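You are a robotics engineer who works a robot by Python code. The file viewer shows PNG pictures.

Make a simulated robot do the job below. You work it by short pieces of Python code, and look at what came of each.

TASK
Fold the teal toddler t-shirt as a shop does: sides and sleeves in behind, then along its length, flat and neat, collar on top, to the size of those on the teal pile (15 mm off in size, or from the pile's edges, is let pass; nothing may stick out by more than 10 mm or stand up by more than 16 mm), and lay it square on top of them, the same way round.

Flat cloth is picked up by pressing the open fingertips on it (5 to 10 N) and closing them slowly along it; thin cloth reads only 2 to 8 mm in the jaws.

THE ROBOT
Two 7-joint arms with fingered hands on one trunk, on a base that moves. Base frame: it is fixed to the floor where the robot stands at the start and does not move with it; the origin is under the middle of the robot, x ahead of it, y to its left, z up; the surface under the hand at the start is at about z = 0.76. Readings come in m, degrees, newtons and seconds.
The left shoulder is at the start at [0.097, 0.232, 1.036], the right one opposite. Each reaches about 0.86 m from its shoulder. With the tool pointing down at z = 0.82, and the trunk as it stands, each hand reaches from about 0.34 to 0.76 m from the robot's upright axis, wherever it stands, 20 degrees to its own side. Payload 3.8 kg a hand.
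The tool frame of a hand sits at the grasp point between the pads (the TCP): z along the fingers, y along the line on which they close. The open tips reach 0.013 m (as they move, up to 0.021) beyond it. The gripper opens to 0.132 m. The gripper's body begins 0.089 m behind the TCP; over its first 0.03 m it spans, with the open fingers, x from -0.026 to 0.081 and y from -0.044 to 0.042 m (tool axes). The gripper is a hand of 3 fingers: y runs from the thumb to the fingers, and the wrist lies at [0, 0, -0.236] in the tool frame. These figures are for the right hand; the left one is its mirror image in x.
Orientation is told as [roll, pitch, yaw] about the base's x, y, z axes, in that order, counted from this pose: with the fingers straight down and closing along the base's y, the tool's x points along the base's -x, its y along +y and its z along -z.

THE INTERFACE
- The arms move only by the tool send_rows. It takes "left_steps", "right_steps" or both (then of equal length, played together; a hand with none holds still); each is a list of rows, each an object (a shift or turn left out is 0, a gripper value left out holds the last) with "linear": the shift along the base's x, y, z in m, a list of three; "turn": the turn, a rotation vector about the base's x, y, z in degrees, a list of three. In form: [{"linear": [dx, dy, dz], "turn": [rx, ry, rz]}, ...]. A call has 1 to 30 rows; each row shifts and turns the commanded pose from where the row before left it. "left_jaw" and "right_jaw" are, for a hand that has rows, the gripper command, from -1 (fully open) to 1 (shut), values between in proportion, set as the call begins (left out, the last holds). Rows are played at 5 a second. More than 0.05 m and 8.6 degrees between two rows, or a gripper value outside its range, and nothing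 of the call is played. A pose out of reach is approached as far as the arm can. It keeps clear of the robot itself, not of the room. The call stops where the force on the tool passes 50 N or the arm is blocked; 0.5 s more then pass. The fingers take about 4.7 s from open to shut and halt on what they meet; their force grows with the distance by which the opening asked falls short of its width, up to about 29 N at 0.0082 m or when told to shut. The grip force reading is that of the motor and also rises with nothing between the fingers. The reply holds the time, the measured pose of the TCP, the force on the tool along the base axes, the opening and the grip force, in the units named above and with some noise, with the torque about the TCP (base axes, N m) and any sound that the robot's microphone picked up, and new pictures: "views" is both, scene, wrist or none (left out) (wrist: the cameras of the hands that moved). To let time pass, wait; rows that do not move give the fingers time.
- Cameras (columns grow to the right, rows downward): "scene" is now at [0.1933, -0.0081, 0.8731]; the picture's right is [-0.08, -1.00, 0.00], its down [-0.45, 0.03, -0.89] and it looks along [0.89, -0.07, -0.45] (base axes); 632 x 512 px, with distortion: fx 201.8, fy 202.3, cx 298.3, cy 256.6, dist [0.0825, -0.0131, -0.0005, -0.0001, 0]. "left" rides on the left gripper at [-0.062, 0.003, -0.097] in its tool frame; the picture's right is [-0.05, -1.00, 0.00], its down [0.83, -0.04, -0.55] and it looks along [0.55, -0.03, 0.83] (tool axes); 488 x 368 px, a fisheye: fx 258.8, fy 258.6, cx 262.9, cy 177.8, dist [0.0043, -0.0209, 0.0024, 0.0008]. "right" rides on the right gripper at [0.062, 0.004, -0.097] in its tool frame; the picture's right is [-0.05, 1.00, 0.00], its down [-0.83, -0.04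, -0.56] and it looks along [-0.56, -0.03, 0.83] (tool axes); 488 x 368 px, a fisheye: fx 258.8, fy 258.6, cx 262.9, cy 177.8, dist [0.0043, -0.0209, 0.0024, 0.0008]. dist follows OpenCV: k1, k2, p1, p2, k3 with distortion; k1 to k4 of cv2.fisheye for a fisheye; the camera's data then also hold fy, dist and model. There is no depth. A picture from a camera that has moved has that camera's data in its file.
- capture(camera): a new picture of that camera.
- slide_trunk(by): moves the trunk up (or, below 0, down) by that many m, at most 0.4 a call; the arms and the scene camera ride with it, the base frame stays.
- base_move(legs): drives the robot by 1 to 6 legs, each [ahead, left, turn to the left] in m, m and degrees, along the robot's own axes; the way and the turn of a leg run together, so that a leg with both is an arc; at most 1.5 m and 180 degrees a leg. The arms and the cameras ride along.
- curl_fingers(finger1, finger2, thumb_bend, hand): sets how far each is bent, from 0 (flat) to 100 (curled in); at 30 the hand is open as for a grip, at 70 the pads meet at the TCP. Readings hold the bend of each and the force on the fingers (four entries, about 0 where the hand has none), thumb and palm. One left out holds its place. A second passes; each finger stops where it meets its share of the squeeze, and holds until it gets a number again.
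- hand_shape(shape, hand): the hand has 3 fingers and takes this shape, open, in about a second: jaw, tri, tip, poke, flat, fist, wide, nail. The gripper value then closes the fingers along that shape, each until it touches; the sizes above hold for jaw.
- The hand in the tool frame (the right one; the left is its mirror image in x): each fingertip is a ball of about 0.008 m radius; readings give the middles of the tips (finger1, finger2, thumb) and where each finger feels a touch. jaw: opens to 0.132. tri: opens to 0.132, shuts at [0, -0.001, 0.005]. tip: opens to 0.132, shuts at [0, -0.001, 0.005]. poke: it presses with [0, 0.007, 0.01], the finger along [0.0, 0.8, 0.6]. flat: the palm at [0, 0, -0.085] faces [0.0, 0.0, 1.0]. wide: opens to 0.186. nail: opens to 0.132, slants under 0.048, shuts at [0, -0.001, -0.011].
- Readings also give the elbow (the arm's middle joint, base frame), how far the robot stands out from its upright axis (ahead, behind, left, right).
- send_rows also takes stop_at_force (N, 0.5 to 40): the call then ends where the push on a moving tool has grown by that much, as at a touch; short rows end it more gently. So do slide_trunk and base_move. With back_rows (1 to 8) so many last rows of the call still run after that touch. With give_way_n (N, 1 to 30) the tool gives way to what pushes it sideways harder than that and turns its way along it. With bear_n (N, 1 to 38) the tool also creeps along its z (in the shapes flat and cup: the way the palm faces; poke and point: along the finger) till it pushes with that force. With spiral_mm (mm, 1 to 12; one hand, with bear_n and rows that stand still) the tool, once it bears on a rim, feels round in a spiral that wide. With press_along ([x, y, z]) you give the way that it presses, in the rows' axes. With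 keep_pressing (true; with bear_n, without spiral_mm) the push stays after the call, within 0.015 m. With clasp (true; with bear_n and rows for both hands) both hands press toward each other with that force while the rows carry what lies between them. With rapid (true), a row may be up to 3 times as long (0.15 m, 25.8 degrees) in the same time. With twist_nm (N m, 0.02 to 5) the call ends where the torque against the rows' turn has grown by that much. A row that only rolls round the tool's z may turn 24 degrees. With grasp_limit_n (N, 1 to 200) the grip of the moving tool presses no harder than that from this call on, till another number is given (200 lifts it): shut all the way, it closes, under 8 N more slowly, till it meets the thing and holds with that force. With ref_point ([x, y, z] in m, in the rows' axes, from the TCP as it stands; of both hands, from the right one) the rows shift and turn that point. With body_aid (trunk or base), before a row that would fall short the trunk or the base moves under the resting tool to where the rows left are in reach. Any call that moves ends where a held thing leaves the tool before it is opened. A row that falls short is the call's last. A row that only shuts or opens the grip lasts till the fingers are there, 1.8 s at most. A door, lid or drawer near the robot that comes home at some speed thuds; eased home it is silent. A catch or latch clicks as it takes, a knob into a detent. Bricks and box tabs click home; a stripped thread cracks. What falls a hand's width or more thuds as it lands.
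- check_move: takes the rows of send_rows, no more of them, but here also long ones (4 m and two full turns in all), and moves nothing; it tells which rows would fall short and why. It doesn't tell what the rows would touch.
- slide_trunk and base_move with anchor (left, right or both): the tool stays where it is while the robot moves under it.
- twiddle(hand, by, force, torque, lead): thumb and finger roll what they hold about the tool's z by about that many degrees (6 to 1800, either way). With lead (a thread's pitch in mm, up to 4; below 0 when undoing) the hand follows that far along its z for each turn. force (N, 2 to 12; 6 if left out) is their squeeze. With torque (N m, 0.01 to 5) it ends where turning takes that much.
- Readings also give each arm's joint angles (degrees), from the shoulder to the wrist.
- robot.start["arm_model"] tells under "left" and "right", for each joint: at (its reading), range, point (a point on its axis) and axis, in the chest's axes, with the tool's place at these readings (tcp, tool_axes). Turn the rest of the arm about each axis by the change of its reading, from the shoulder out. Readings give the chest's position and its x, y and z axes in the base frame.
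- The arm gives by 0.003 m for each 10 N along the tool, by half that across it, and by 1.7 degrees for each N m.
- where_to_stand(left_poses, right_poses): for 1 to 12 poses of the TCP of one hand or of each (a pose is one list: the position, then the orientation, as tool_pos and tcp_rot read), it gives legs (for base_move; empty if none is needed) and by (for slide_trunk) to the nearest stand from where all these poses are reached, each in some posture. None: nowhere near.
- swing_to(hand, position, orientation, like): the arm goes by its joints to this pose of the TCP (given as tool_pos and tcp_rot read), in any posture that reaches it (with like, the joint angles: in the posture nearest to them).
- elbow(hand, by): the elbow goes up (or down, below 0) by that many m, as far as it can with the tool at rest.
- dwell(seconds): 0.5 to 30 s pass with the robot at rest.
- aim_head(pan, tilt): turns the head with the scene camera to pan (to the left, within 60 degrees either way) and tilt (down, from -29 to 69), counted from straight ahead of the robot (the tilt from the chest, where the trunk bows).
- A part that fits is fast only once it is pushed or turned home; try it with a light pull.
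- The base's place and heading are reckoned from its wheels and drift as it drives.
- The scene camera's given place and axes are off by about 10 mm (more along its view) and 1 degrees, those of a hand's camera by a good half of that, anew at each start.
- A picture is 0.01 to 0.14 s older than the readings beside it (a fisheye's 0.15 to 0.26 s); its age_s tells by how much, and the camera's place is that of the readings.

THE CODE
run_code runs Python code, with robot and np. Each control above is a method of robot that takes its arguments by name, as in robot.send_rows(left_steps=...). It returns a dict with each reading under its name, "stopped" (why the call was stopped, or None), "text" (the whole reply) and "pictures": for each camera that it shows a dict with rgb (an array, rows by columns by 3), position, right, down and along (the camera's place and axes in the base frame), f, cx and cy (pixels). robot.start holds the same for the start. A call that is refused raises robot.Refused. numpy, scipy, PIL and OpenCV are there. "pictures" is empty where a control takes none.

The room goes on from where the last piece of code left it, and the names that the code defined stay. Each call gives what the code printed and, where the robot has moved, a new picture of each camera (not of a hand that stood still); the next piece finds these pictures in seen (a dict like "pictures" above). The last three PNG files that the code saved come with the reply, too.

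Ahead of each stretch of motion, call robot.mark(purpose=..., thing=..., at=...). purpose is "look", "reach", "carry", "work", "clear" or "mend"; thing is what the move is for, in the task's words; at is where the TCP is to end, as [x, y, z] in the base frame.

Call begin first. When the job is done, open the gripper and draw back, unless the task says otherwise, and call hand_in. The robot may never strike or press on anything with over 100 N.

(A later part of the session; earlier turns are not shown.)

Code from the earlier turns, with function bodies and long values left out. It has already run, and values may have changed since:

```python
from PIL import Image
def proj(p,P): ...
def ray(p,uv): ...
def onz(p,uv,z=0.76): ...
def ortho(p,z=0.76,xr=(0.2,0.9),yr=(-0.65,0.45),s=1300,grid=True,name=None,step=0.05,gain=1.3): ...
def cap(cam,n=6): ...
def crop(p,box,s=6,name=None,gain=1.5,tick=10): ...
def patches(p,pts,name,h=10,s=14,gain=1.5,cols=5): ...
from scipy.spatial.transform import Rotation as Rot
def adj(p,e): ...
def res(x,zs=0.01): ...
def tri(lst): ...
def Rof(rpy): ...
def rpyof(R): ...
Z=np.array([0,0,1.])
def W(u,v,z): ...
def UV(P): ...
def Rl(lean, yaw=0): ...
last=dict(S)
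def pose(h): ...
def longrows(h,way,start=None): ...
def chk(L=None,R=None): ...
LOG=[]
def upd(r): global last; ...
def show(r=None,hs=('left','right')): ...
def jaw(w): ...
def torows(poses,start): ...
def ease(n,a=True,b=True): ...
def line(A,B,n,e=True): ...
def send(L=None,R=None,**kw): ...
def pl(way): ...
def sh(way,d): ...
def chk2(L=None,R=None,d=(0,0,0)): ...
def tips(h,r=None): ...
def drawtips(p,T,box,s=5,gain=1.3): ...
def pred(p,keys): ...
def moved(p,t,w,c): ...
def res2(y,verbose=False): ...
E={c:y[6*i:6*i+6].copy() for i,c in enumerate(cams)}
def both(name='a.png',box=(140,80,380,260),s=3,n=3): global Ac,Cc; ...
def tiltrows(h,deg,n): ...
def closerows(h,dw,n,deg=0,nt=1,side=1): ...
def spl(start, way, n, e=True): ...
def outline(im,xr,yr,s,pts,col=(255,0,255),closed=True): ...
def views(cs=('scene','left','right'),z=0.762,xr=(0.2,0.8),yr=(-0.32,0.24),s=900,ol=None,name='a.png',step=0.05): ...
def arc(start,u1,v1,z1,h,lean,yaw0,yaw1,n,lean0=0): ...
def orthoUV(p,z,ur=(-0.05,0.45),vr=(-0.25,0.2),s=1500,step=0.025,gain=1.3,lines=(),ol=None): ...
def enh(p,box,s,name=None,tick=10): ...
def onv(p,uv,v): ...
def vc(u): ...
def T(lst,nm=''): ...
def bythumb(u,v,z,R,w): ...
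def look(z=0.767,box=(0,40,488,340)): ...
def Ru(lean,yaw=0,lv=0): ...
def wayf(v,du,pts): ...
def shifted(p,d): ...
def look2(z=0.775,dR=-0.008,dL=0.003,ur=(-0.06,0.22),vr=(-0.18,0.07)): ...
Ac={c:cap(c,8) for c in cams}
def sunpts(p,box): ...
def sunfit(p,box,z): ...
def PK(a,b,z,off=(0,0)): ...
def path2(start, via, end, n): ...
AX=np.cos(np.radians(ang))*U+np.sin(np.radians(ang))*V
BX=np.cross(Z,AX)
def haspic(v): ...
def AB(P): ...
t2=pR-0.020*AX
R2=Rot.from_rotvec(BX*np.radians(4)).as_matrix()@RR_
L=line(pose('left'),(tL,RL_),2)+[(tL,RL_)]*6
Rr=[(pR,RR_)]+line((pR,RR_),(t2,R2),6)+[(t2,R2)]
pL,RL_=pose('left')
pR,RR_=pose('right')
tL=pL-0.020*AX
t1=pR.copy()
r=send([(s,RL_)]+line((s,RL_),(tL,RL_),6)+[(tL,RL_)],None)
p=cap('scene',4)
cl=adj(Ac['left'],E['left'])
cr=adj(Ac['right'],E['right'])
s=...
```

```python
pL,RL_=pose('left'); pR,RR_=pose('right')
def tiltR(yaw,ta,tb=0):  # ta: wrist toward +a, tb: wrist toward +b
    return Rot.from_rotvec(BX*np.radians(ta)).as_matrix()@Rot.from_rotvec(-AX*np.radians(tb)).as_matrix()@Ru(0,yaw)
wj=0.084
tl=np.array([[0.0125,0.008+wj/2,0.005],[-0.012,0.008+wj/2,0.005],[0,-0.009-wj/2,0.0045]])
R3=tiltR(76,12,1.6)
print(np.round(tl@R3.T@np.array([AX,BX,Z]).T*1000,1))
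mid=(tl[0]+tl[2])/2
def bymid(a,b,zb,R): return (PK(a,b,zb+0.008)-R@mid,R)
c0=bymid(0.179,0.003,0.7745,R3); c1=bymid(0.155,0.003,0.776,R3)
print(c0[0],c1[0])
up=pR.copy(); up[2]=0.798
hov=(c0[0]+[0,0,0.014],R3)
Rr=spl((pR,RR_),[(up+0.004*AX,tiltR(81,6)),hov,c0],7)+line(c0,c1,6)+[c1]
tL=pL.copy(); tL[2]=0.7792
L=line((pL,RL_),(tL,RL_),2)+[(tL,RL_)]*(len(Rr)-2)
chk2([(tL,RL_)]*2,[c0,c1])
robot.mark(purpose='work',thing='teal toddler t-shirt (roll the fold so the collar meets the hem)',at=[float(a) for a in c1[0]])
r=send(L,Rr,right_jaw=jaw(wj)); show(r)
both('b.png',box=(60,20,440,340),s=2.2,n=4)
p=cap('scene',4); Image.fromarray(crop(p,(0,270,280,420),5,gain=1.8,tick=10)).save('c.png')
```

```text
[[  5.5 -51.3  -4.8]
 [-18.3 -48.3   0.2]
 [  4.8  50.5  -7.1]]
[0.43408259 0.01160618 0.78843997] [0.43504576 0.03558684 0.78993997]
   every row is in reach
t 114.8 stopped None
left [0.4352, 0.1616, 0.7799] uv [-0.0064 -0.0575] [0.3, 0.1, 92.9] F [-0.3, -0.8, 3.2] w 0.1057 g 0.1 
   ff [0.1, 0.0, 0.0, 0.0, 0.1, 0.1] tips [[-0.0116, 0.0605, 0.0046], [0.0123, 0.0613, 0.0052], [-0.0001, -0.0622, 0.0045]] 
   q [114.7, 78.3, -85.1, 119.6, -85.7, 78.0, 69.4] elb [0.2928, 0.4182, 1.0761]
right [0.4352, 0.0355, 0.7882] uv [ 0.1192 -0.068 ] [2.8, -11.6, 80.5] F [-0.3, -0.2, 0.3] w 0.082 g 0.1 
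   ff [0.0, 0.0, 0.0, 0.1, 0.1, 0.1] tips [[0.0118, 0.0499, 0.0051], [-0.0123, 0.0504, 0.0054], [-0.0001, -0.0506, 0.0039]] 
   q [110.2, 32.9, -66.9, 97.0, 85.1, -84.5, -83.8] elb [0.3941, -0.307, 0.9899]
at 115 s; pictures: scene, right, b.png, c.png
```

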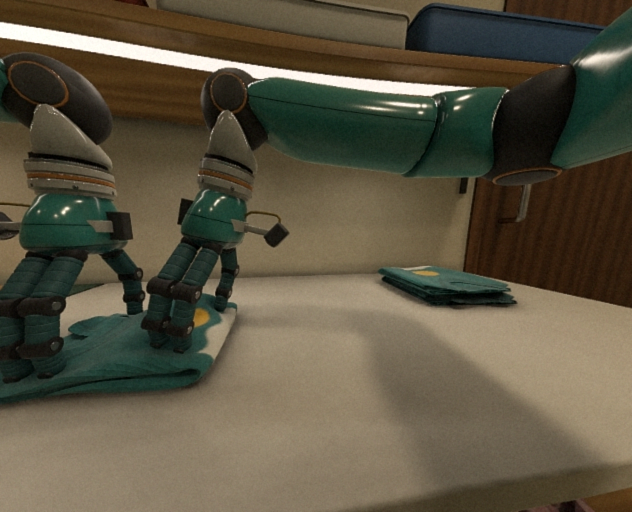

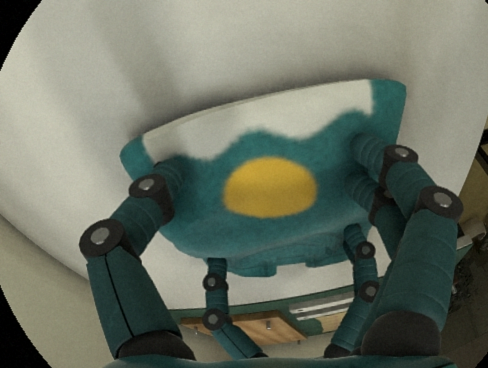

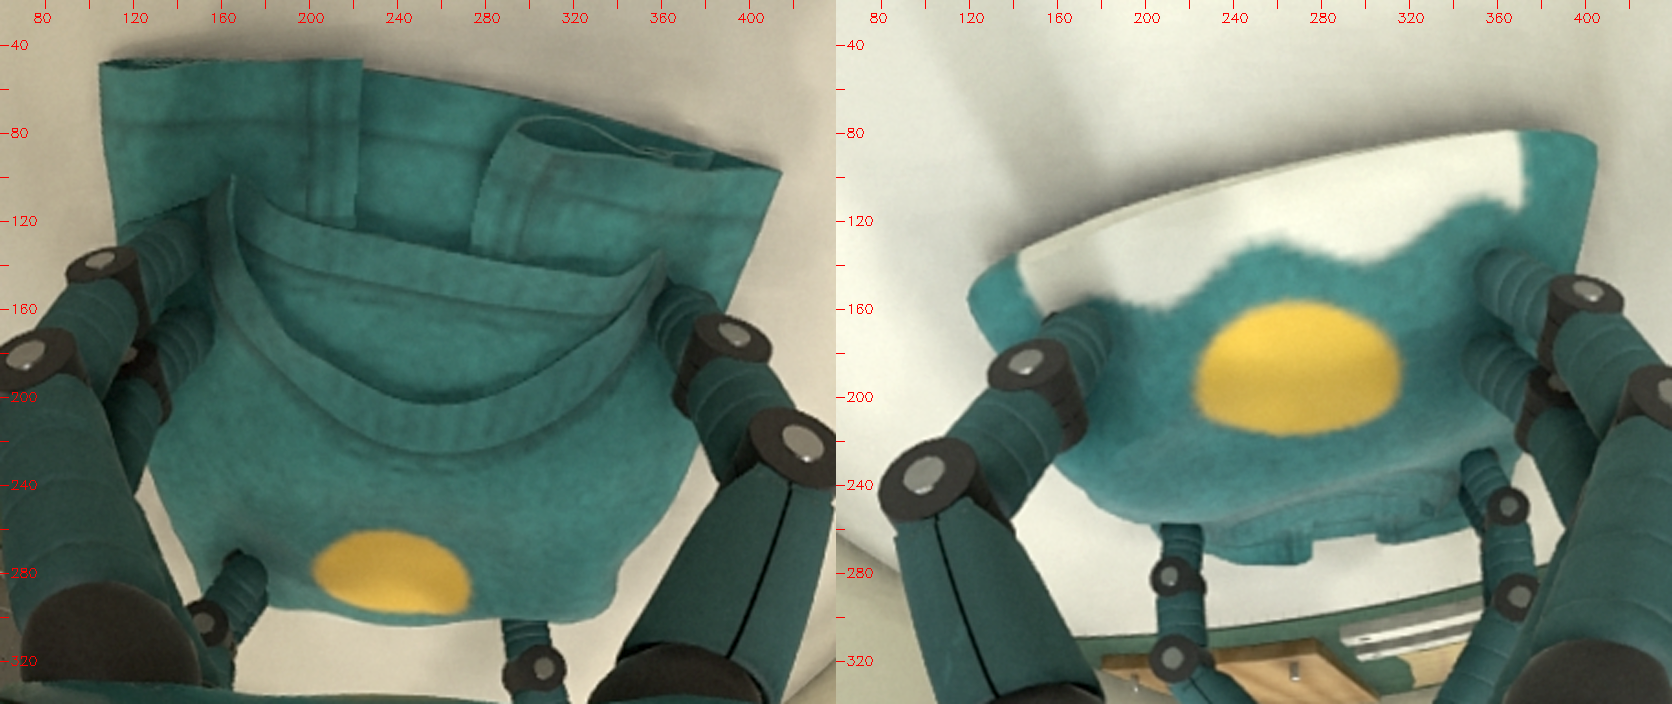

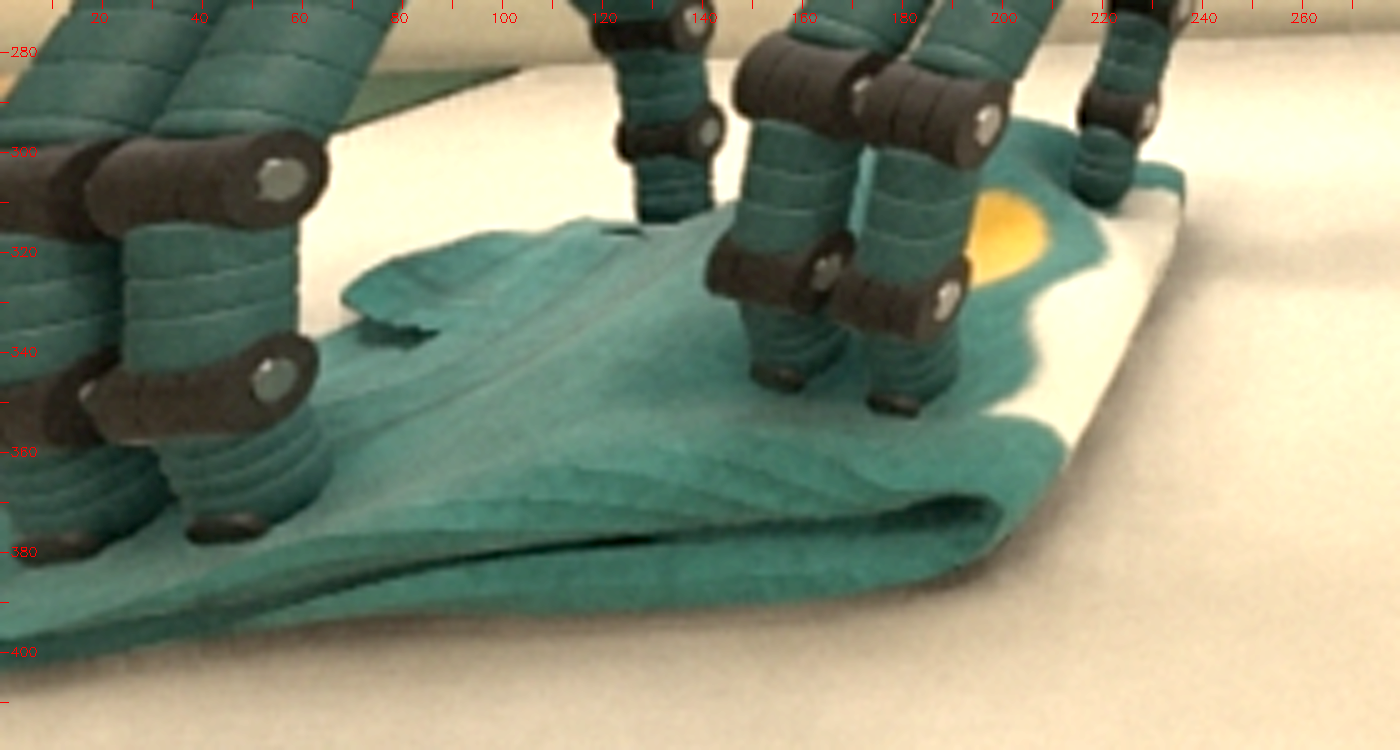

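```python
cl=adj(Ac['left'],E['left']); cr=adj(Ac['right'],E['right']); cs=adj(p,E['scene'])
print('fold',np.round(AB(onz(cr,np.array([(142,133),(200,108),(260,94),(320,84),(370,79)]),0.767))*1000).tolist())
for z in (0.774,0.778,0.782):
    print(z,'wave crests/troughs',np.round(AB(onz(cr,np.array([(207,160),(255,130),(300,139),(352,110),(268,156)]),z))*1000).tolist())
print('tips',np.round(AB(tips('right'))*1000).tolist(),tips('right')[:,2])
for nm,a,b in [('crest mid',(255,130),(221,322)),('trough near',(300,139),(205.5,332)),('corner near',(372,116),(197,352.5))]:
    X,e=tri([(cr,a),(cs,b)]); print(nm,np.round(AB(X)*1000),X[2],e)
Image.fromarray(crop(p,(355,255,530,315),8,gain=2.0,tick=10)).save('a.png')
print(last['stands out'],last['robot x, y, heading'],last['trunk travel left (down, up)'],last['chest position'])
print(robot.start['arm_model']['right'])
```

```text
fold [[175.0, 66.0], [182.0, 30.0], [183.0, 0.0], [184.0, -29.0], [184.0, -55.0]]
0.774 wave crests/troughs [[154.0, 34.0], [167.0, 6.0], [157.0, -16.0], [171.0, -43.0], [149.0, 2.0]]
0.778 wave crests/troughs [[157.0, 33.0], [170.0, 5.0], [161.0, -15.0], [173.0, -42.0], [153.0, 2.0]]
0.782 wave crests/troughs [[160.0, 32.0], [173.0, 5.0], [164.0, -15.0], [176.0, -40.0], [156.0, 1.0]]
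tips [[155.0, -48.0], [131.0, -45.0], [155.0, 54.0]] [0.78322523 0.78780161 0.78198301]
crest mid [168.   5.] 0.7773 [array([0.7, 3.7]), array([1.2, 0.7])]
trough near [157. -16.] 0.7758 [array([0.5, 3. ]), array([1.1, 0.7])]
corner near [165. -55.] 0.7755 [array([0.5, 2.9]), array([1.3, 0.8])]
[0.54, 0.28, 0.54, 0.32] [-0.0268, -0.047, -0.0] [-0.324, 0.158] [0.0261, -0.0497, 1.0246]
{'at': [152.15, 79.36, -86.47, 116.16, 124.5, -97.71, -19.66], 'range': [[-66.0, 170.0], [-23.0, 147.0], [-147.0, 147.0], [2.0, 144.0], [-164.0, 164.0], [-115.0, 115.0], [-172.0, 172.0]], 'point': [[0.02, -0.1739, 0.0], [0.0295, -0.2316, 0.0367], [0.0506, -0.3015, 0.1001], [0.1104, -0.4444, 0.2669], [0.1423, -0.3658, 0.3193], [0.1879, -0.177, 0.3762], [0.2161, -0.1775, 0.329]], 'axis': [[0.0, -0.9553, 0.2955], [0.8841, -0.1381, -0.4464], [0.2181, -0.7229, 0.6556], [-0.9079, 0.0961, 0.408], [0.2252, 0.9329, 0.2812], [0.8057, -0.3405, 0.4847], [0.5127, -0.0089, -0.8585]], 'slides': [False, False, False, False, False, False, False], 'tcp': [0.3091, -0.1791, 0.1733], 'tool_axes': [[-0.8585, 0.0043, -0.5128], [0.0083, 1.0, -0.0054], [0.5127, -0.0089, -0.8585]]}
at 115 s; pictures: a.png
```

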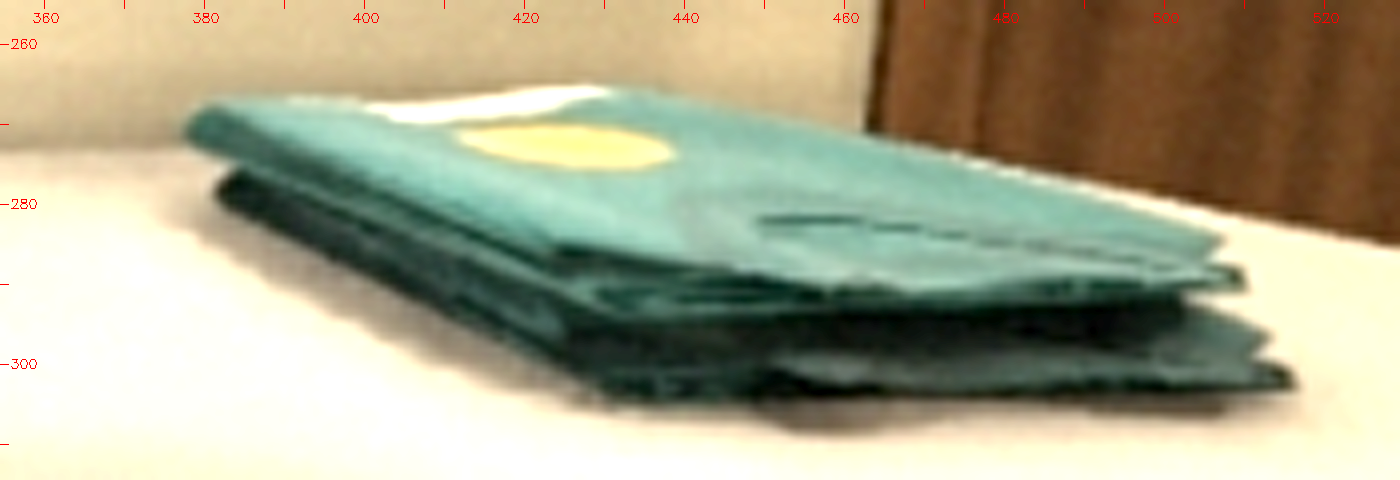

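```python
pL,RL_=pose('left'); pR,RR_=pose('right')
wl=0.082
tll=np.array([[-0.012,0.008+wl/2,0.005],[0.012,0.008+wl/2,0.005],[0,-0.009-wl/2,0.0045]])
R4=tiltR(90,-13,-1.2)
print(np.round(tll@R4.T@np.array([AX,BX,Z]).T*1000,1))
midl=(tll[0]+tll[2])/2
def bymidl(a,b,zb,R): return (PK(a,b,zb+0.008)-R@midl,R)
s0=bymidl(0.088,0,0.797,R4); s1=bymidl(0.085,0,0.784,R4); s2=bymidl(0.062,0,0.7735,R4); s3=bymidl(0.012,0,0.7715,R4)
t1=pR.copy(); t1[2]=0.7805
chk2([s0,s1,s2,s3],[(t1,RR_)]*4)
Image.fromarray(drawtips(cs,[PK(0.085+0.011,b,z) for b in(-0.05,0.05) for z in (0.792,0.805)],(0,270,280,420),5,1.8)).save('a.png')
```

```text
[[ -4.3 -50.   -7.2]
 [ 18.9 -47.   -1.8]
 [ -5.2  49.7  -4.8]]
   every row is in reach
at 115 s; pictures: scene, a.png
```

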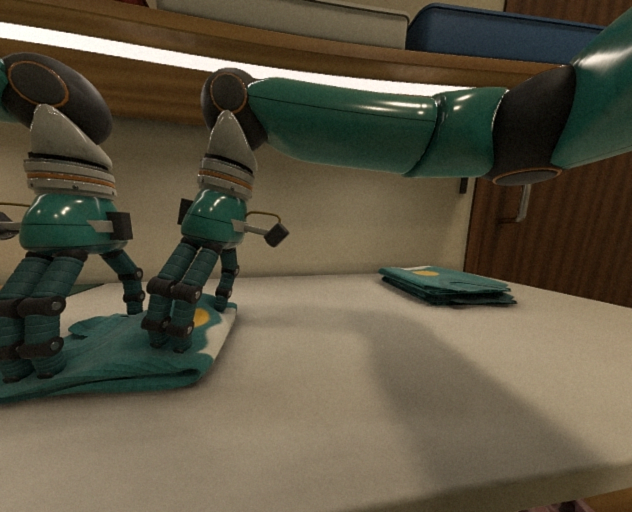

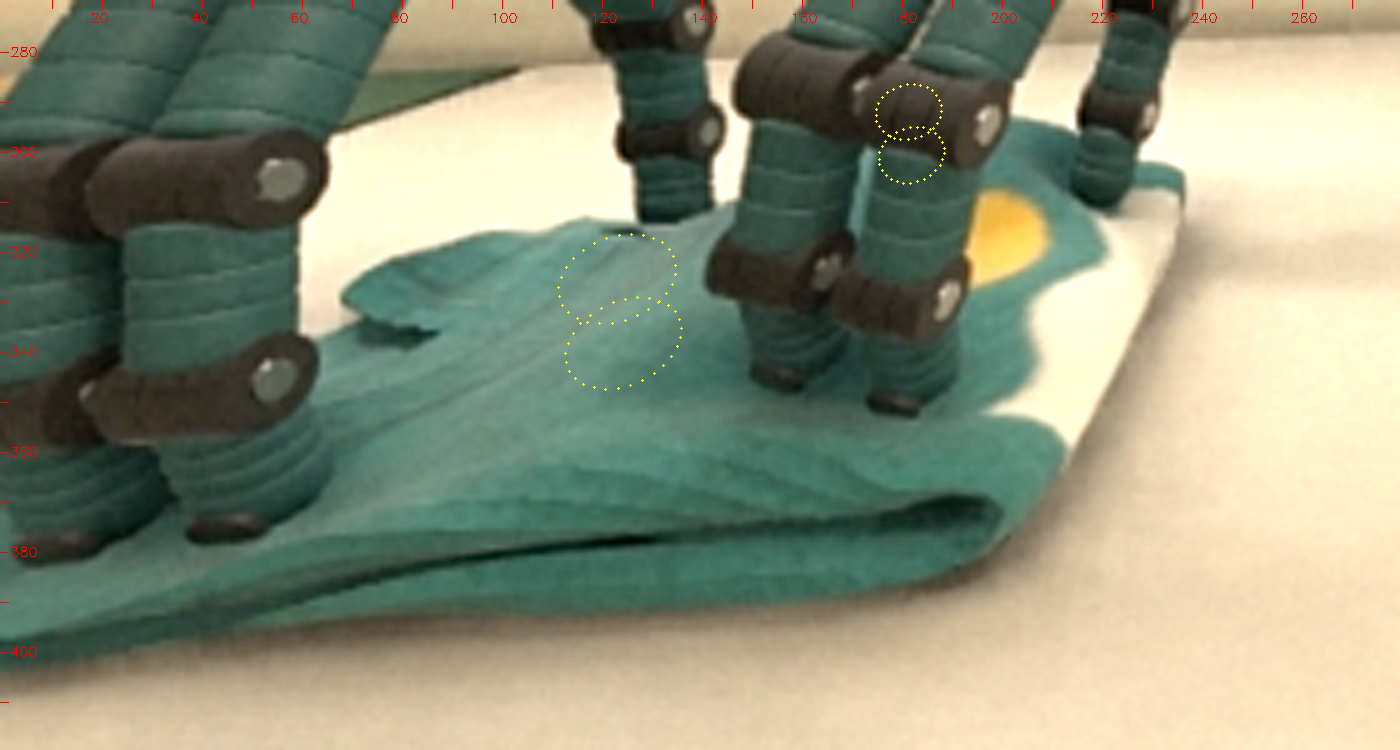

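```python
Ra=tiltR(72,-13,3.5); Rb=tiltR(80,-12,2); Rc=tiltR(89,-10,0.5)
for R_ in (Ra,Rb,Rc): print(np.round(tll@R_.T@np.array([AX,BX,Z]).T*1000,1).tolist())
s0=bymidl(0.080,0,0.800,Ra); s1=bymidl(0.081,0,0.784,Ra); s2=bymidl(0.058,0,0.7738,Rb); s3=bymidl(0.010,0,0.7718,Rc)
for s in (s0,s1,s2,s3): print(np.round(AB(s[0]+tll@s[1].T)*1000).tolist(),np.round((s[0]+tll@s[1].T)[:,2],4))
```

```text
[[-20.0, -46.1, -6.9], [2.9, -50.6, -1.3], [10.9, 48.7, -5.2]]
[[-13.5, -48.5, -6.2], [10.0, -49.7, -1.2], [3.8, 49.7, -5.6]]
[[-5.8, -50.0, -5.7], [17.7, -47.5, -1.5], [-4.4, 49.7, -5.8]]
[[65.0, -47.0], [87.0, -52.0], [95.0, 47.0]] [0.8071 0.8127 0.8089]
[[66.0, -47.0], [88.0, -52.0], [96.0, 47.0]] [0.7911 0.7967 0.7929]
[[49.0, -49.0], [73.0, -50.0], [67.0, 49.0]] [0.7815 0.7865 0.7821]
[[9.0, -50.0], [33.0, -47.0], [11.0, 50.0]] [0.7799 0.784  0.7797]
at 115 s; pictures: none, as the robot has not moved
```

```python
pL,RL_=pose('left'); pR,RR_=pose('right')
t1=pR.copy(); t1[2]=0.7812
up=pL.copy(); up[2]=0.799
way1=[(up+0.004*AX,tiltR(86,-2)),((up+s0[0])/2+[0,0,0.010],tiltR(79,-8,2)),s0,s1]
L=[(pL,RL_)]*2+spl((pL,RL_),way1,8)+spl(s1,[s2,s3],9)
Rr=line((pR,RR_),(t1,RR_),3)+[(t1,RR_)]*(len(L)-3)
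print(max(np.linalg.norm(r['turn']) for r in torows(L,pose('left'))))
robot.mark(purpose='work',thing='teal toddler t-shirt (smooth the top half toward the collar)',at=[float(a) for a in s3[0]])
r=send(L,Rr,left_jaw=jaw(wl+0.002)); show(r)
both('b.png',box=(60,20,440,340),s=2.2,n=4)
p=cap('scene',4); Image.fromarray(crop(p,(0,270,280,420),5,gain=1.8,tick=10)).save('c.png')
```

```text
4.647093117970197
t 119.0 stopped None
left [0.4376, 0.1709, 0.7846] uv [-0.0155 -0.0543] [1.1, 9.7, 93.8] F [0.2, 0.2, 0.0] w 0.023 g 1.1 
   ff [0.0, 0.0, 0.0, 0.0, 0.0, 0.1] tips [[-0.0121, 0.0181, 0.0052], [0.0116, 0.0188, 0.0045], [-0.0006, -0.0197, 0.0042]] 
   q [110.7, 85.5, -81.9, 118.9, -79.7, 70.6, 60.6] elb [0.262, 0.4442, 1.074]
right [0.4353, 0.0354, 0.7817] uv [ 0.1193 -0.0679] [2.7, -11.7, 80.5] F [-0.4, 0.2, 1.7] w 0.0848 g 0.1 
   ff [0.0, 0.1, 0.0, 0.0, 0.0, 0.0] tips [[0.0117, 0.0506, 0.0056], [-0.0123, 0.0504, 0.0054], [0.0007, -0.052, 0.004]] 
   q [109.8, 32.8, -67.2, 97.1, 84.5, -84.2, -83.8] elb [0.394, -0.3079, 0.985]
at 119 s; pictures: scene, right, left, b.png, c.png
```

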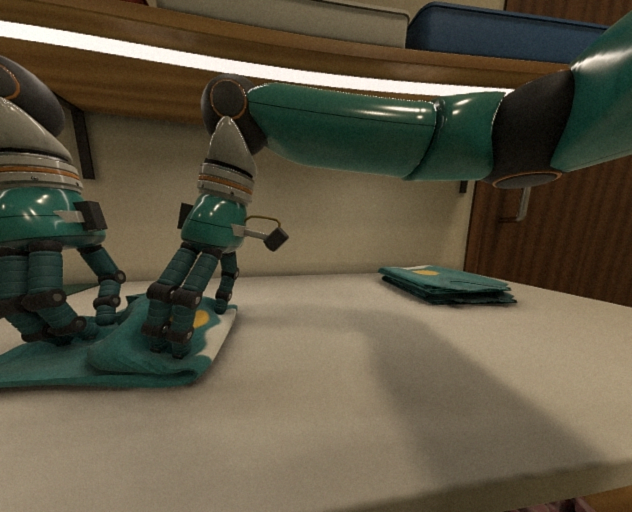

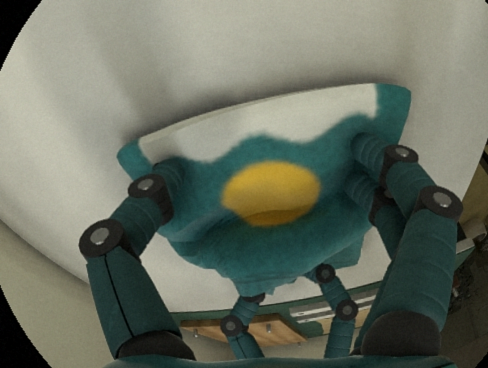

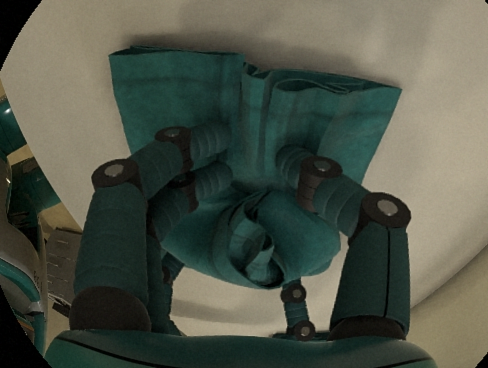

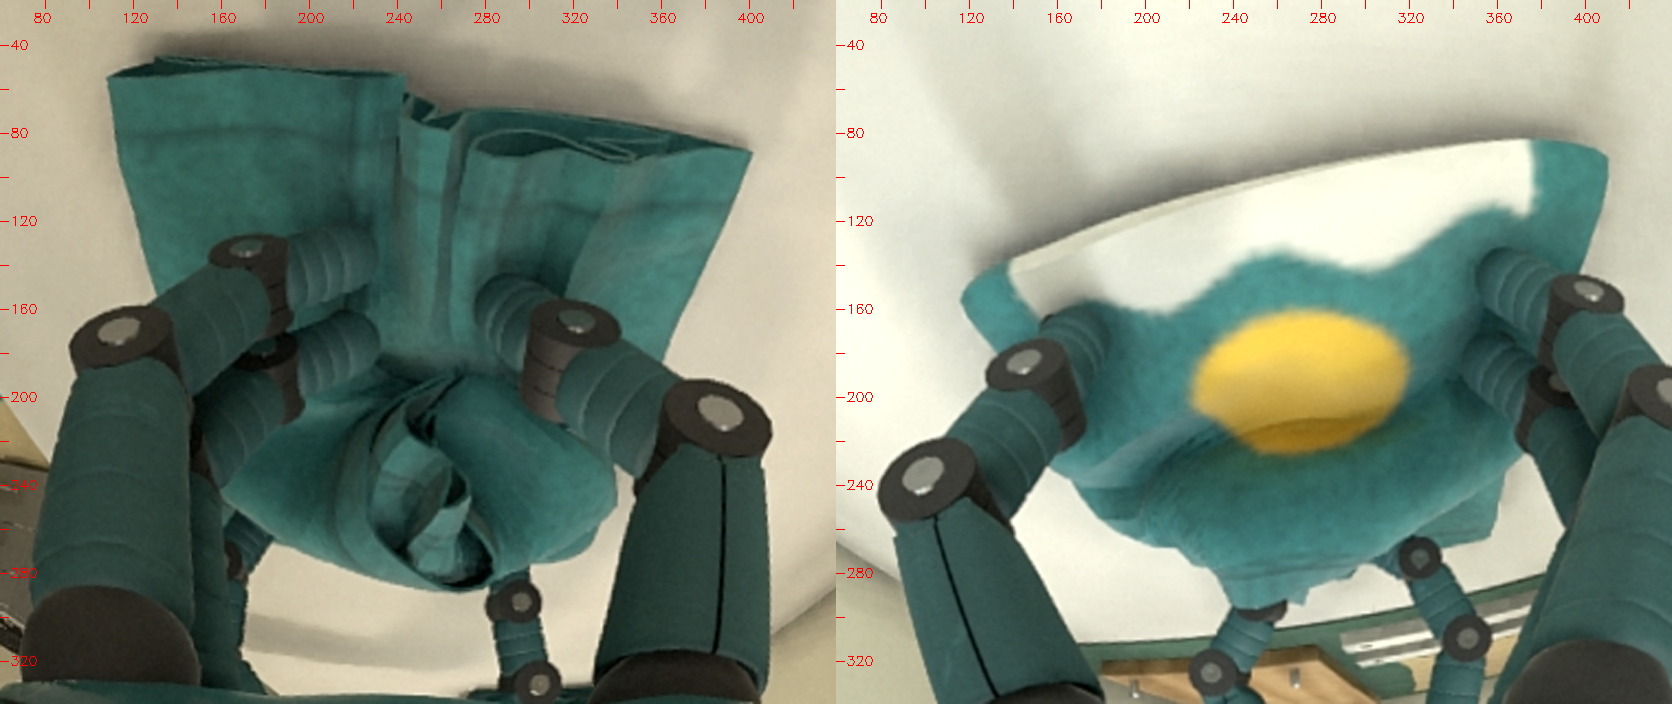

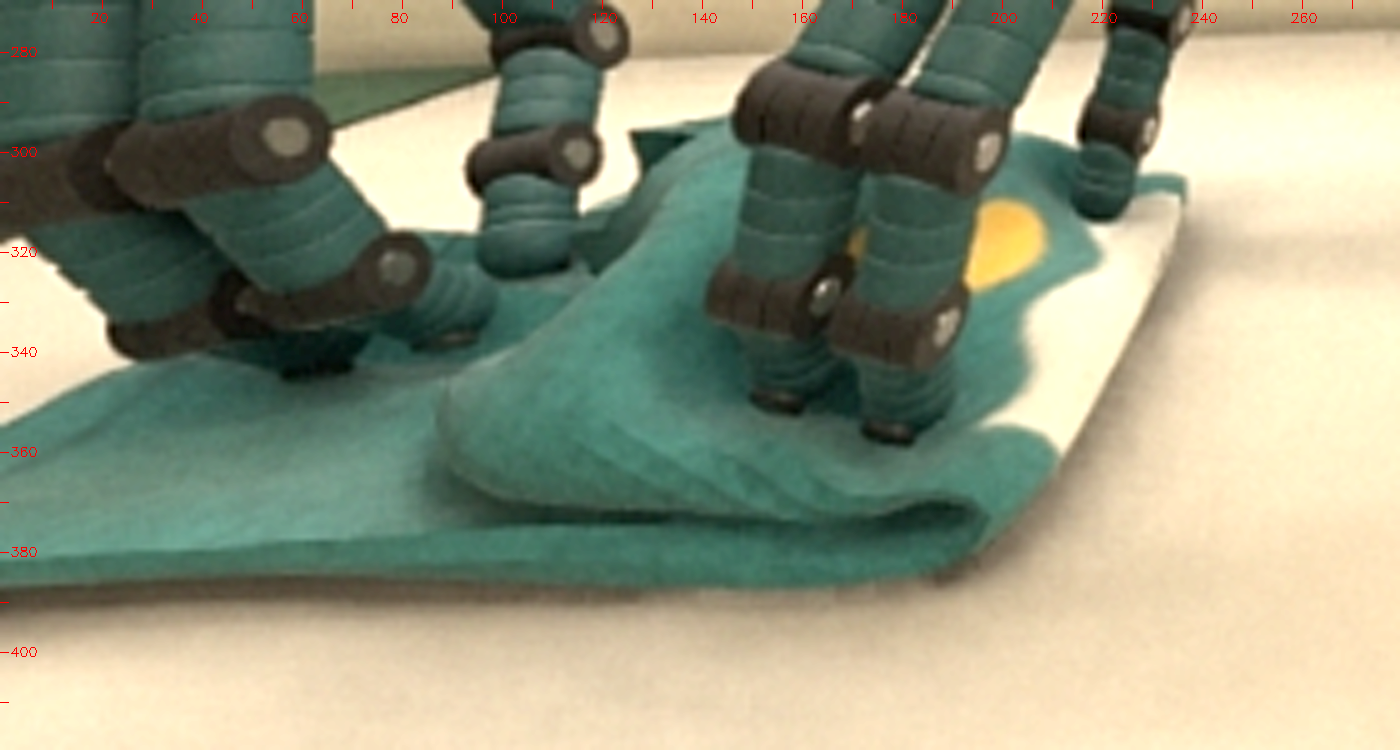

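```python
print(wl,jaw(wl+0.002))
print(LOG[-1]['text'])
Image.fromarray(crop(Ac['left'],(95,35,415,305),4.5,gain=2.0,tick=20)).save('a.png')
Image.fromarray(crop(Ac['right'],(105,70,425,320),4.5,gain=1.35,tick=20)).save('b.png')
Image.fromarray(crop(p,(0,275,250,400),6,gain=2.2,tick=10)).save('c.png')
```

```text
0.082 -0.2727272727272727
time_s: 119.0
left_tool_pos: [0.4376, 0.1709, 0.7846]
left_tcp_rot: [1.1, 9.7, 93.8]
left_contact_force: [0.2, 0.2, 0.0]
left_wrist_torque: [-0.04, 0.03, 0.0]
left_grip_width: 0.023
left_grip_force: 1.1
left_shape: jaw
left_bend: [64.0, 64.0, 63.0]
left_finger forces: [0.0, 0.0, 0.0, 0.0, 0.0, 0.1]
left_fingertips: [[-0.0121, 0.0181, 0.0052], [0.0116, 0.0188, 0.0045], [-0.0006, -0.0197, 0.0042]]
left_joint angles: [110.7, 85.5, -81.9, 118.9, -79.7, 70.6, 60.6]
left_elbow: [0.262, 0.4442, 1.074]
right_tool_pos: [0.4353, 0.0354, 0.7817]
right_tcp_rot: [2.7, -11.7, 80.5]
right_contact_force: [-0.4, 0.2, 1.7]
right_wrist_torque: [-0.05, -0.11, -0.01]
right_grip_width: 0.0848
right_grip_force: 0.1
right_shape: jaw
right_bend: [44.0, 45.0, 45.0]
right_finger forces: [0.0, 0.1, 0.0, 0.0, 0.0, 0.0]
right_fingertips: [[0.0117, 0.0506, 0.0056], [-0.0123, 0.0504, 0.0054], [0.0007, -0.052, 0.004]]
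right_joint angles: [109.8, 32.8, -67.2, 97.1, 84.5, -84.2, -83.8]
right_elbow: [0.394, -0.3079, 0.985]
left joints allow a turn about the tool's z of: [230.0, -110.0]
right joints allow a turn about the tool's z of: [260.0, -80.0]
trunk travel left (down, up): [-0.324, 0.158]
robot x, y, heading: [-0.0268, -0.047, -0.0]
stands out: [0.53, 0.28, 0.56, 0.32]
chest position: [0.0266, -0.0495, 1.0233]
chest axes: [[0.8566, -0.0005, -0.5159], [0.0006, 1.0, 0.0], [0.5159, -0.0003, 0.8566]]
head pan, tilt: [-4.4, 8.0]
at 119 s; pictures: a.png, b.png, c.png
```

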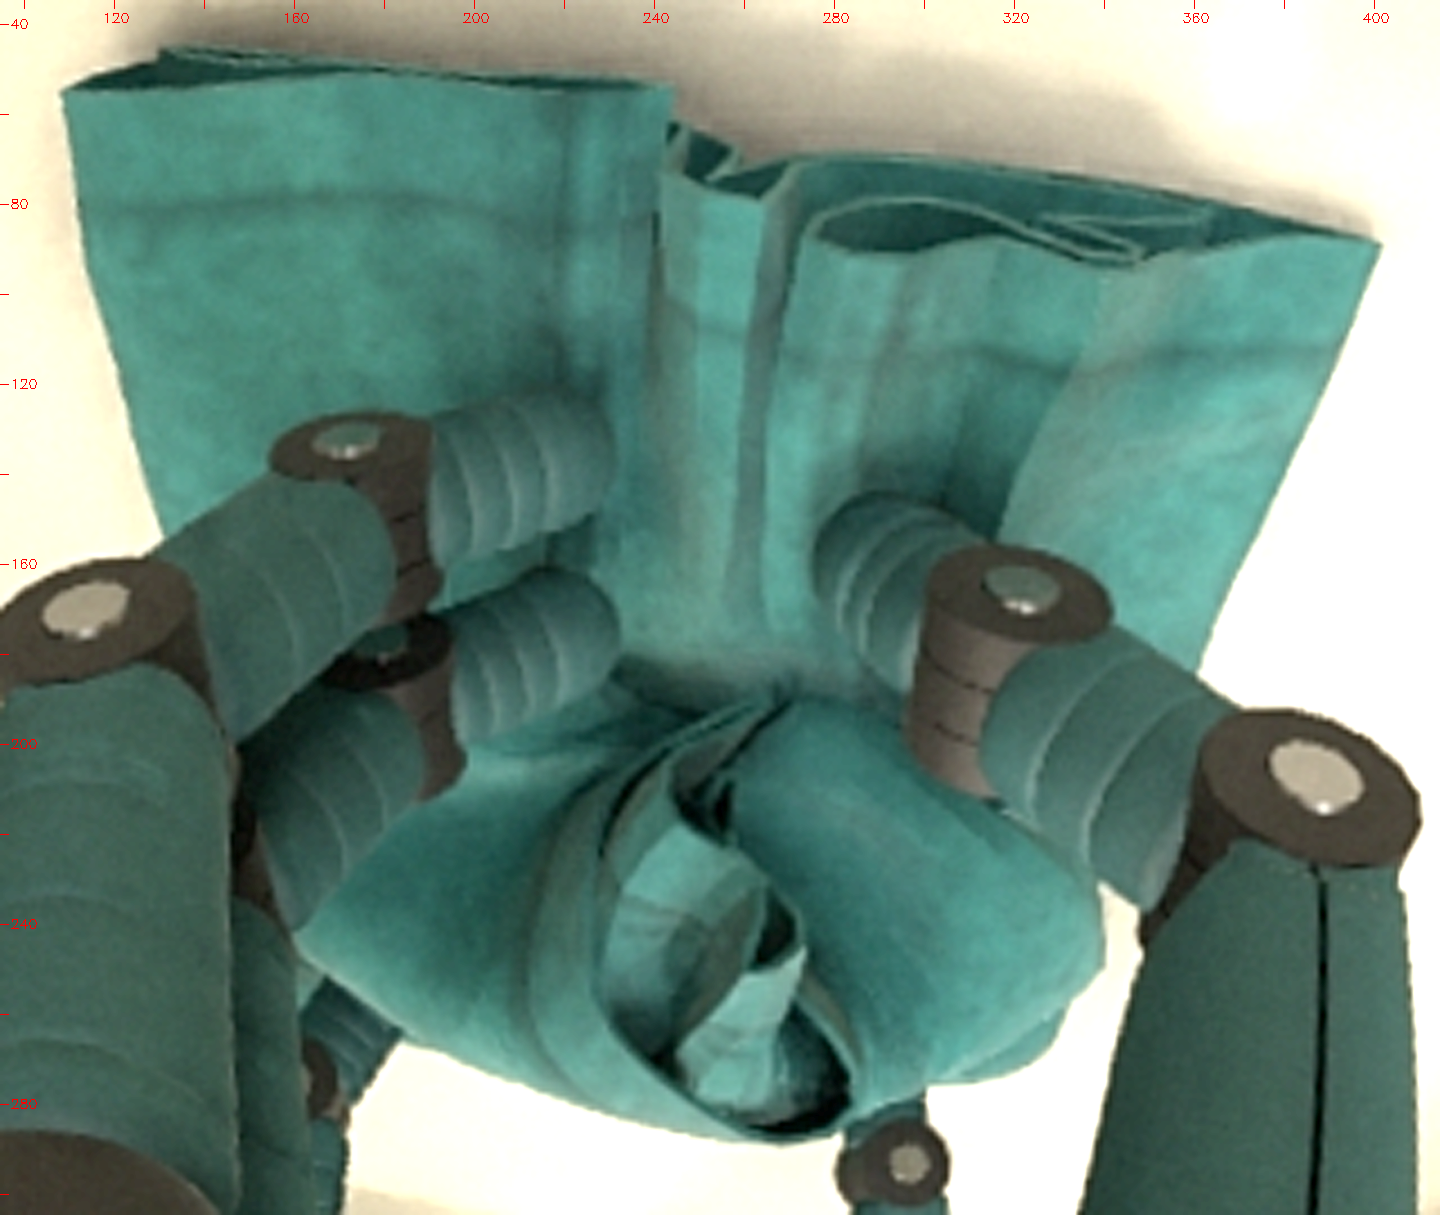

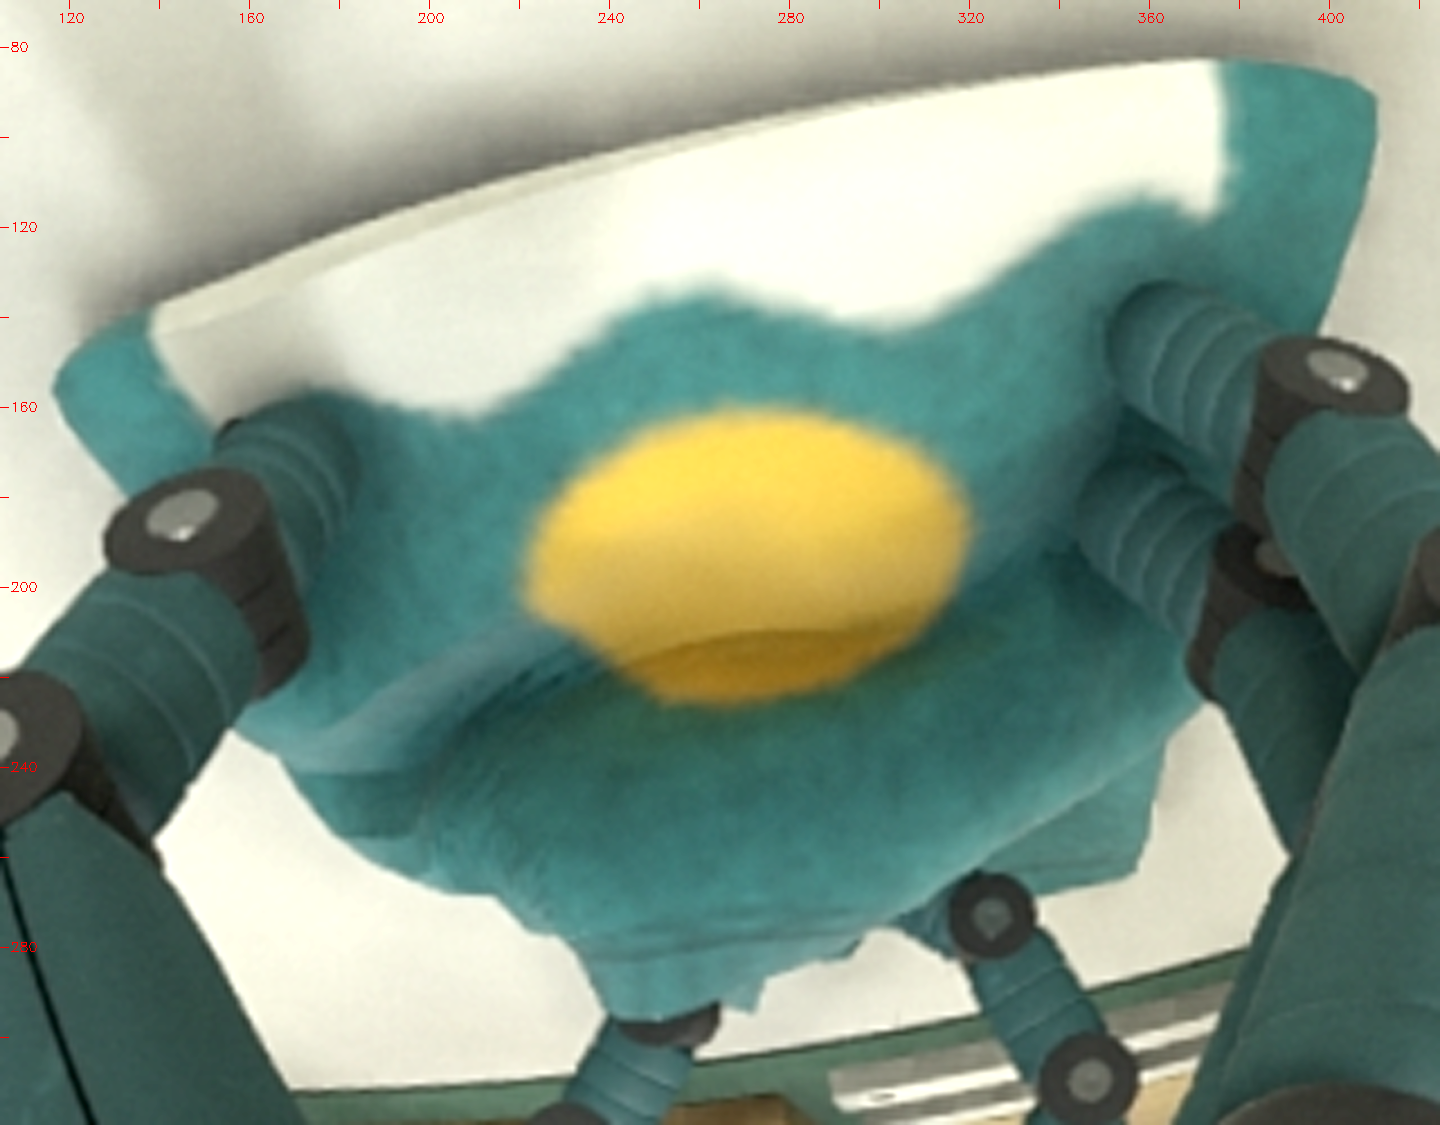

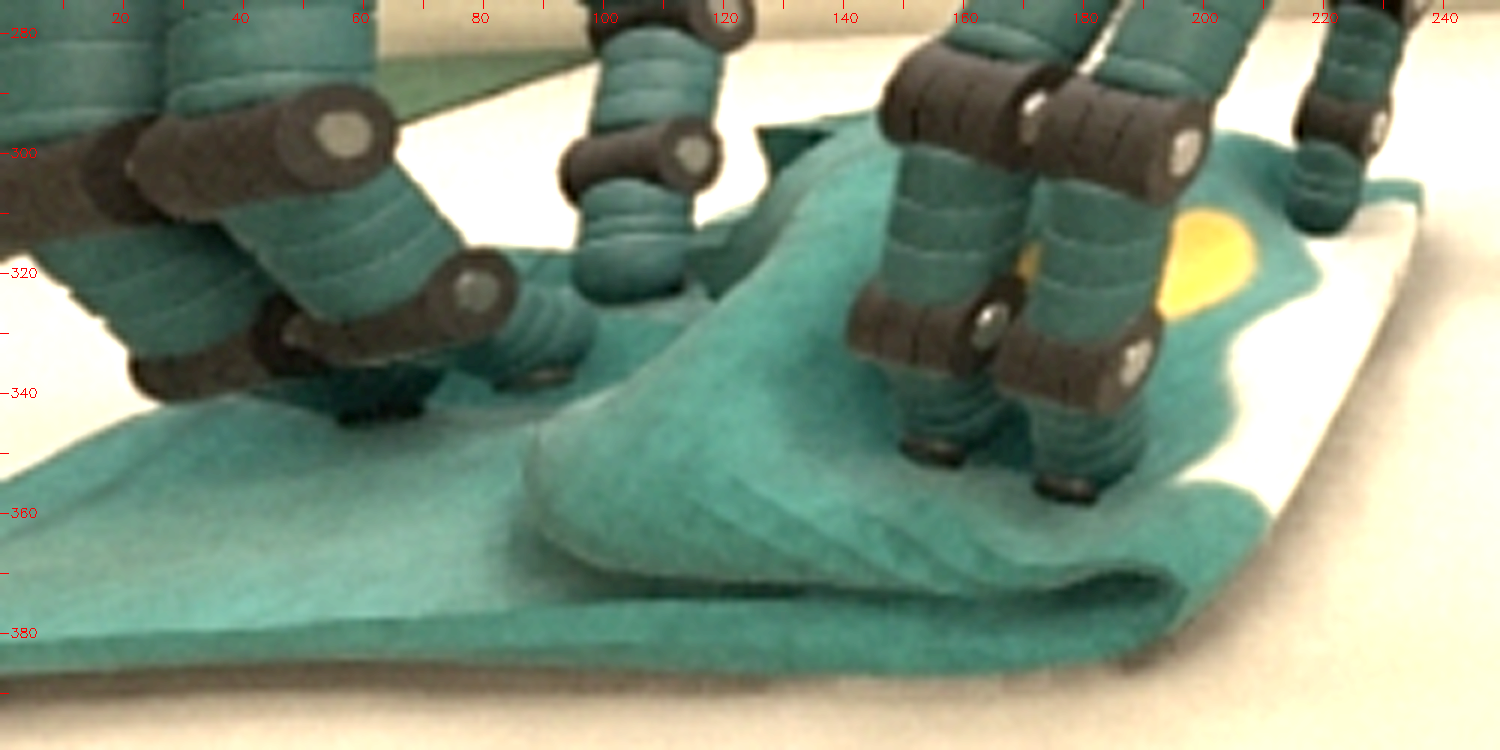

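```python
cl=adj(Ac['left'],E['left']); cr=shifted(adj(Ac['right'],E['right']),-0.011*AX); cs=adj(p,E['scene'])
M0=dict(cl=cl,cr=cr,cs=cs)
def abz(c,pts,z): return np.round(AB(onz(c,np.array(pts,float),z))*1000).tolist()
for z in (0.7615,0.768):
    print(z,'hem',abz(cl,[(109,55),(130,46),(180,50),(243,54),(244,62),(275,69),(360,81),(401,89)],z))
    print('   near edge',abz(cl,[(118,100),(130,150)],z),'far edge',abz(cl,[(385,125),(362,180)],z))
print('scene near edge',abz(cs,[(0,386),(40,385),(80,385),(120,386),(160,386),(185,384)],0.761))
print('right cam near edge',abz(cr,[(358,262),(363,232),(398,140),(410,95)],0.766))
for nm,a,b in [('side bend near',(160,242),(88,352)),('V tip',(262,229),(125,296)),('V tip2',(270,246),(125,296)),('tips meet',(268,187),(114,323))]:
    X,e=tri([(cl,a),(cs,b)]); print(nm,np.round(AB(X)*1000),X[2],e)
for nm,a,b in [('front neck low',(265,286),(255,296)),('V tip',(270,246),(272,295))]:
    X,e=tri([(cl,a),(cr,b)]); print(nm,np.round(AB(X)*1000),X[2],e)
for z in (0.77,0.78,0.79,0.80,0.81):
    print(z,abz(cl,[(230,182),(268,187),(160,242),(338,240),(265,286),(228,240),(272,240)],z))
print(np.round(AB(tips('left'))*1000).tolist(),tips('left')[:,2])
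```

```text
0.7615 hem [[-29.0, -82.0], [-33.0, -69.0], [-31.0, -42.0], [-32.0, -11.0], [-28.0, -10.0], [-27.0, 5.0], [-30.0, 48.0], [-32.0, 72.0]]
   near edge [[-1.0, -80.0], [35.0, -78.0]] far edge [[-9.0, 72.0], [35.0, 76.0]]
0.768 hem [[-31.0, -78.0], [-35.0, -65.0], [-33.0, -40.0], [-34.0, -11.0], [-30.0, -10.0], [-29.0, 4.0], [-32.0, 45.0], [-34.0, 68.0]]
   near edge [[-5.0, -76.0], [29.0, -74.0]] far edge [[-12.0, 68.0], [30.0, 71.0]]
scene near edge [[9.0, -66.0], [41.0, -68.0], [75.0, -71.0], [110.0, -75.0], [143.0, -78.0], [164.0, -78.0]]
right cam near edge [[-30.0, -71.0], [36.0, -66.0], [135.0, -75.0], [165.0, -77.0]]
side bend near [ 82. -60.] 0.7908 [array([-7.3, -8.3]), array([10.7, -7.7])]
V tip [45. 13.] 0.8064 [array([5., 9.]), array([-3.8,  3.9])]
V tip2 [48. 15.] 0.8101 [array([0.4, 0.8]), array([-0.3,  0.4])]
tips meet [36. 12.] 0.7776 [array([-0.3, -0.4]), array([ 0.3, -0.2])]
front neck low [79. 20.] 0.8206 [array([4.1, 2. ]), array([ 4.1, -2.1])]
V tip [45. 15.] 0.8111 [array([1.2, 0.4]), array([ 0.8, -0.3])]
0.77 [[44.0, -10.0], [44.0, 13.0], [129.0, -68.0], [95.0, 80.0], [197.0, 36.0], [109.0, -8.0], [102.0, 26.0]]
0.78 [[34.0, -10.0], [34.0, 12.0], [111.0, -62.0], [80.0, 72.0], [173.0, 33.0], [93.0, -8.0], [87.0, 24.0]]
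0.79 [[24.0, -9.0], [24.0, 10.0], [93.0, -56.0], [66.0, 64.0], [149.0, 29.0], [77.0, -7.0], [72.0, 21.0]]
0.8 [[14.0, -9.0], [14.0, 8.0], [76.0, -51.0], [51.0, 57.0], [126.0, 25.0], [61.0, -7.0], [56.0, 18.0]]
0.81 [[3.0, -8.0], [4.0, 7.0], [58.0, -45.0], [36.0, 49.0], [102.0, 21.0], [46.0, -7.0], [41.0, 15.0]]
[[5.0, -19.0], [29.0, -17.0], [13.0, 20.0]] [0.77777907 0.78247538 0.77998693]
at 119 s; pictures: none, as the robot has not moved
```

```python
pL,RL_=pose('left')
way=[(pL+[0,0,0.012]-0.003*AX,RL_),(PK(-0.003,-0.003,0.806),tiltR(85,-4)),(PK(-0.006,-0.004,0.803),Ru(0,83))]
L=spl((pL,RL_),way,7); L+= [L[-1]]*5
robot.mark(purpose='mend',thing='teal toddler t-shirt (spread the hem again)',at=[float(a) for a in way[-1][0]])
r=send(L,None,left_jaw=jaw(0.092),grasp_limit_n=200); show(r)
both('b.png',box=(60,20,440,340),s=2.2,n=5)
Image.fromarray(crop(Ac['left'],(110,90,400,335),5,gain=2.0,tick=20)).save('a.png')
p=cap('scene',4); Image.fromarray(crop(p,(0,270,280,420),5,gain=2.0,tick=10)).save('c.png')
```

```text
t 121.5 stopped None
left [0.4341, 0.1913, 0.803] uv [-0.0361 -0.0561] [-0.1, 0.3, 87.9] F [0.3, 0.0, -0.2] w 0.0905 g 0.0 
   ff [0.0, 0.0, 0.0, 0.0, 0.0, 0.1] tips [[-0.0124, 0.0535, 0.005], [0.0124, 0.0533, 0.005], [-0.0001, -0.055, 0.0035]] 
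   q [115.9, 84.3, -83.9, 120.3, -82.9, 79.5, 59.4] elb [0.268, 0.437, 1.0878]
right [0.4353, 0.0354, 0.7816] uv [ 0.1193 -0.0679] [2.7, -11.7, 80.5] F [-0.2, 0.4, 1.7] w 0.0833 g 0.0 
   ff [0.1, 0.1, 0.1, 0.0, 0.1, 0.0] tips [[0.012, 0.0503, 0.0047], [-0.0123, 0.0504, 0.0054], [0.0011, -0.0507, 0.0048]] 
   q [109.6, 32.8, -67.3, 97.1, 84.3, -84.0, -83.9] elb [0.394, -0.3081, 0.986]
at 122 s; pictures: scene, left, b.png, a.png, c.png
```

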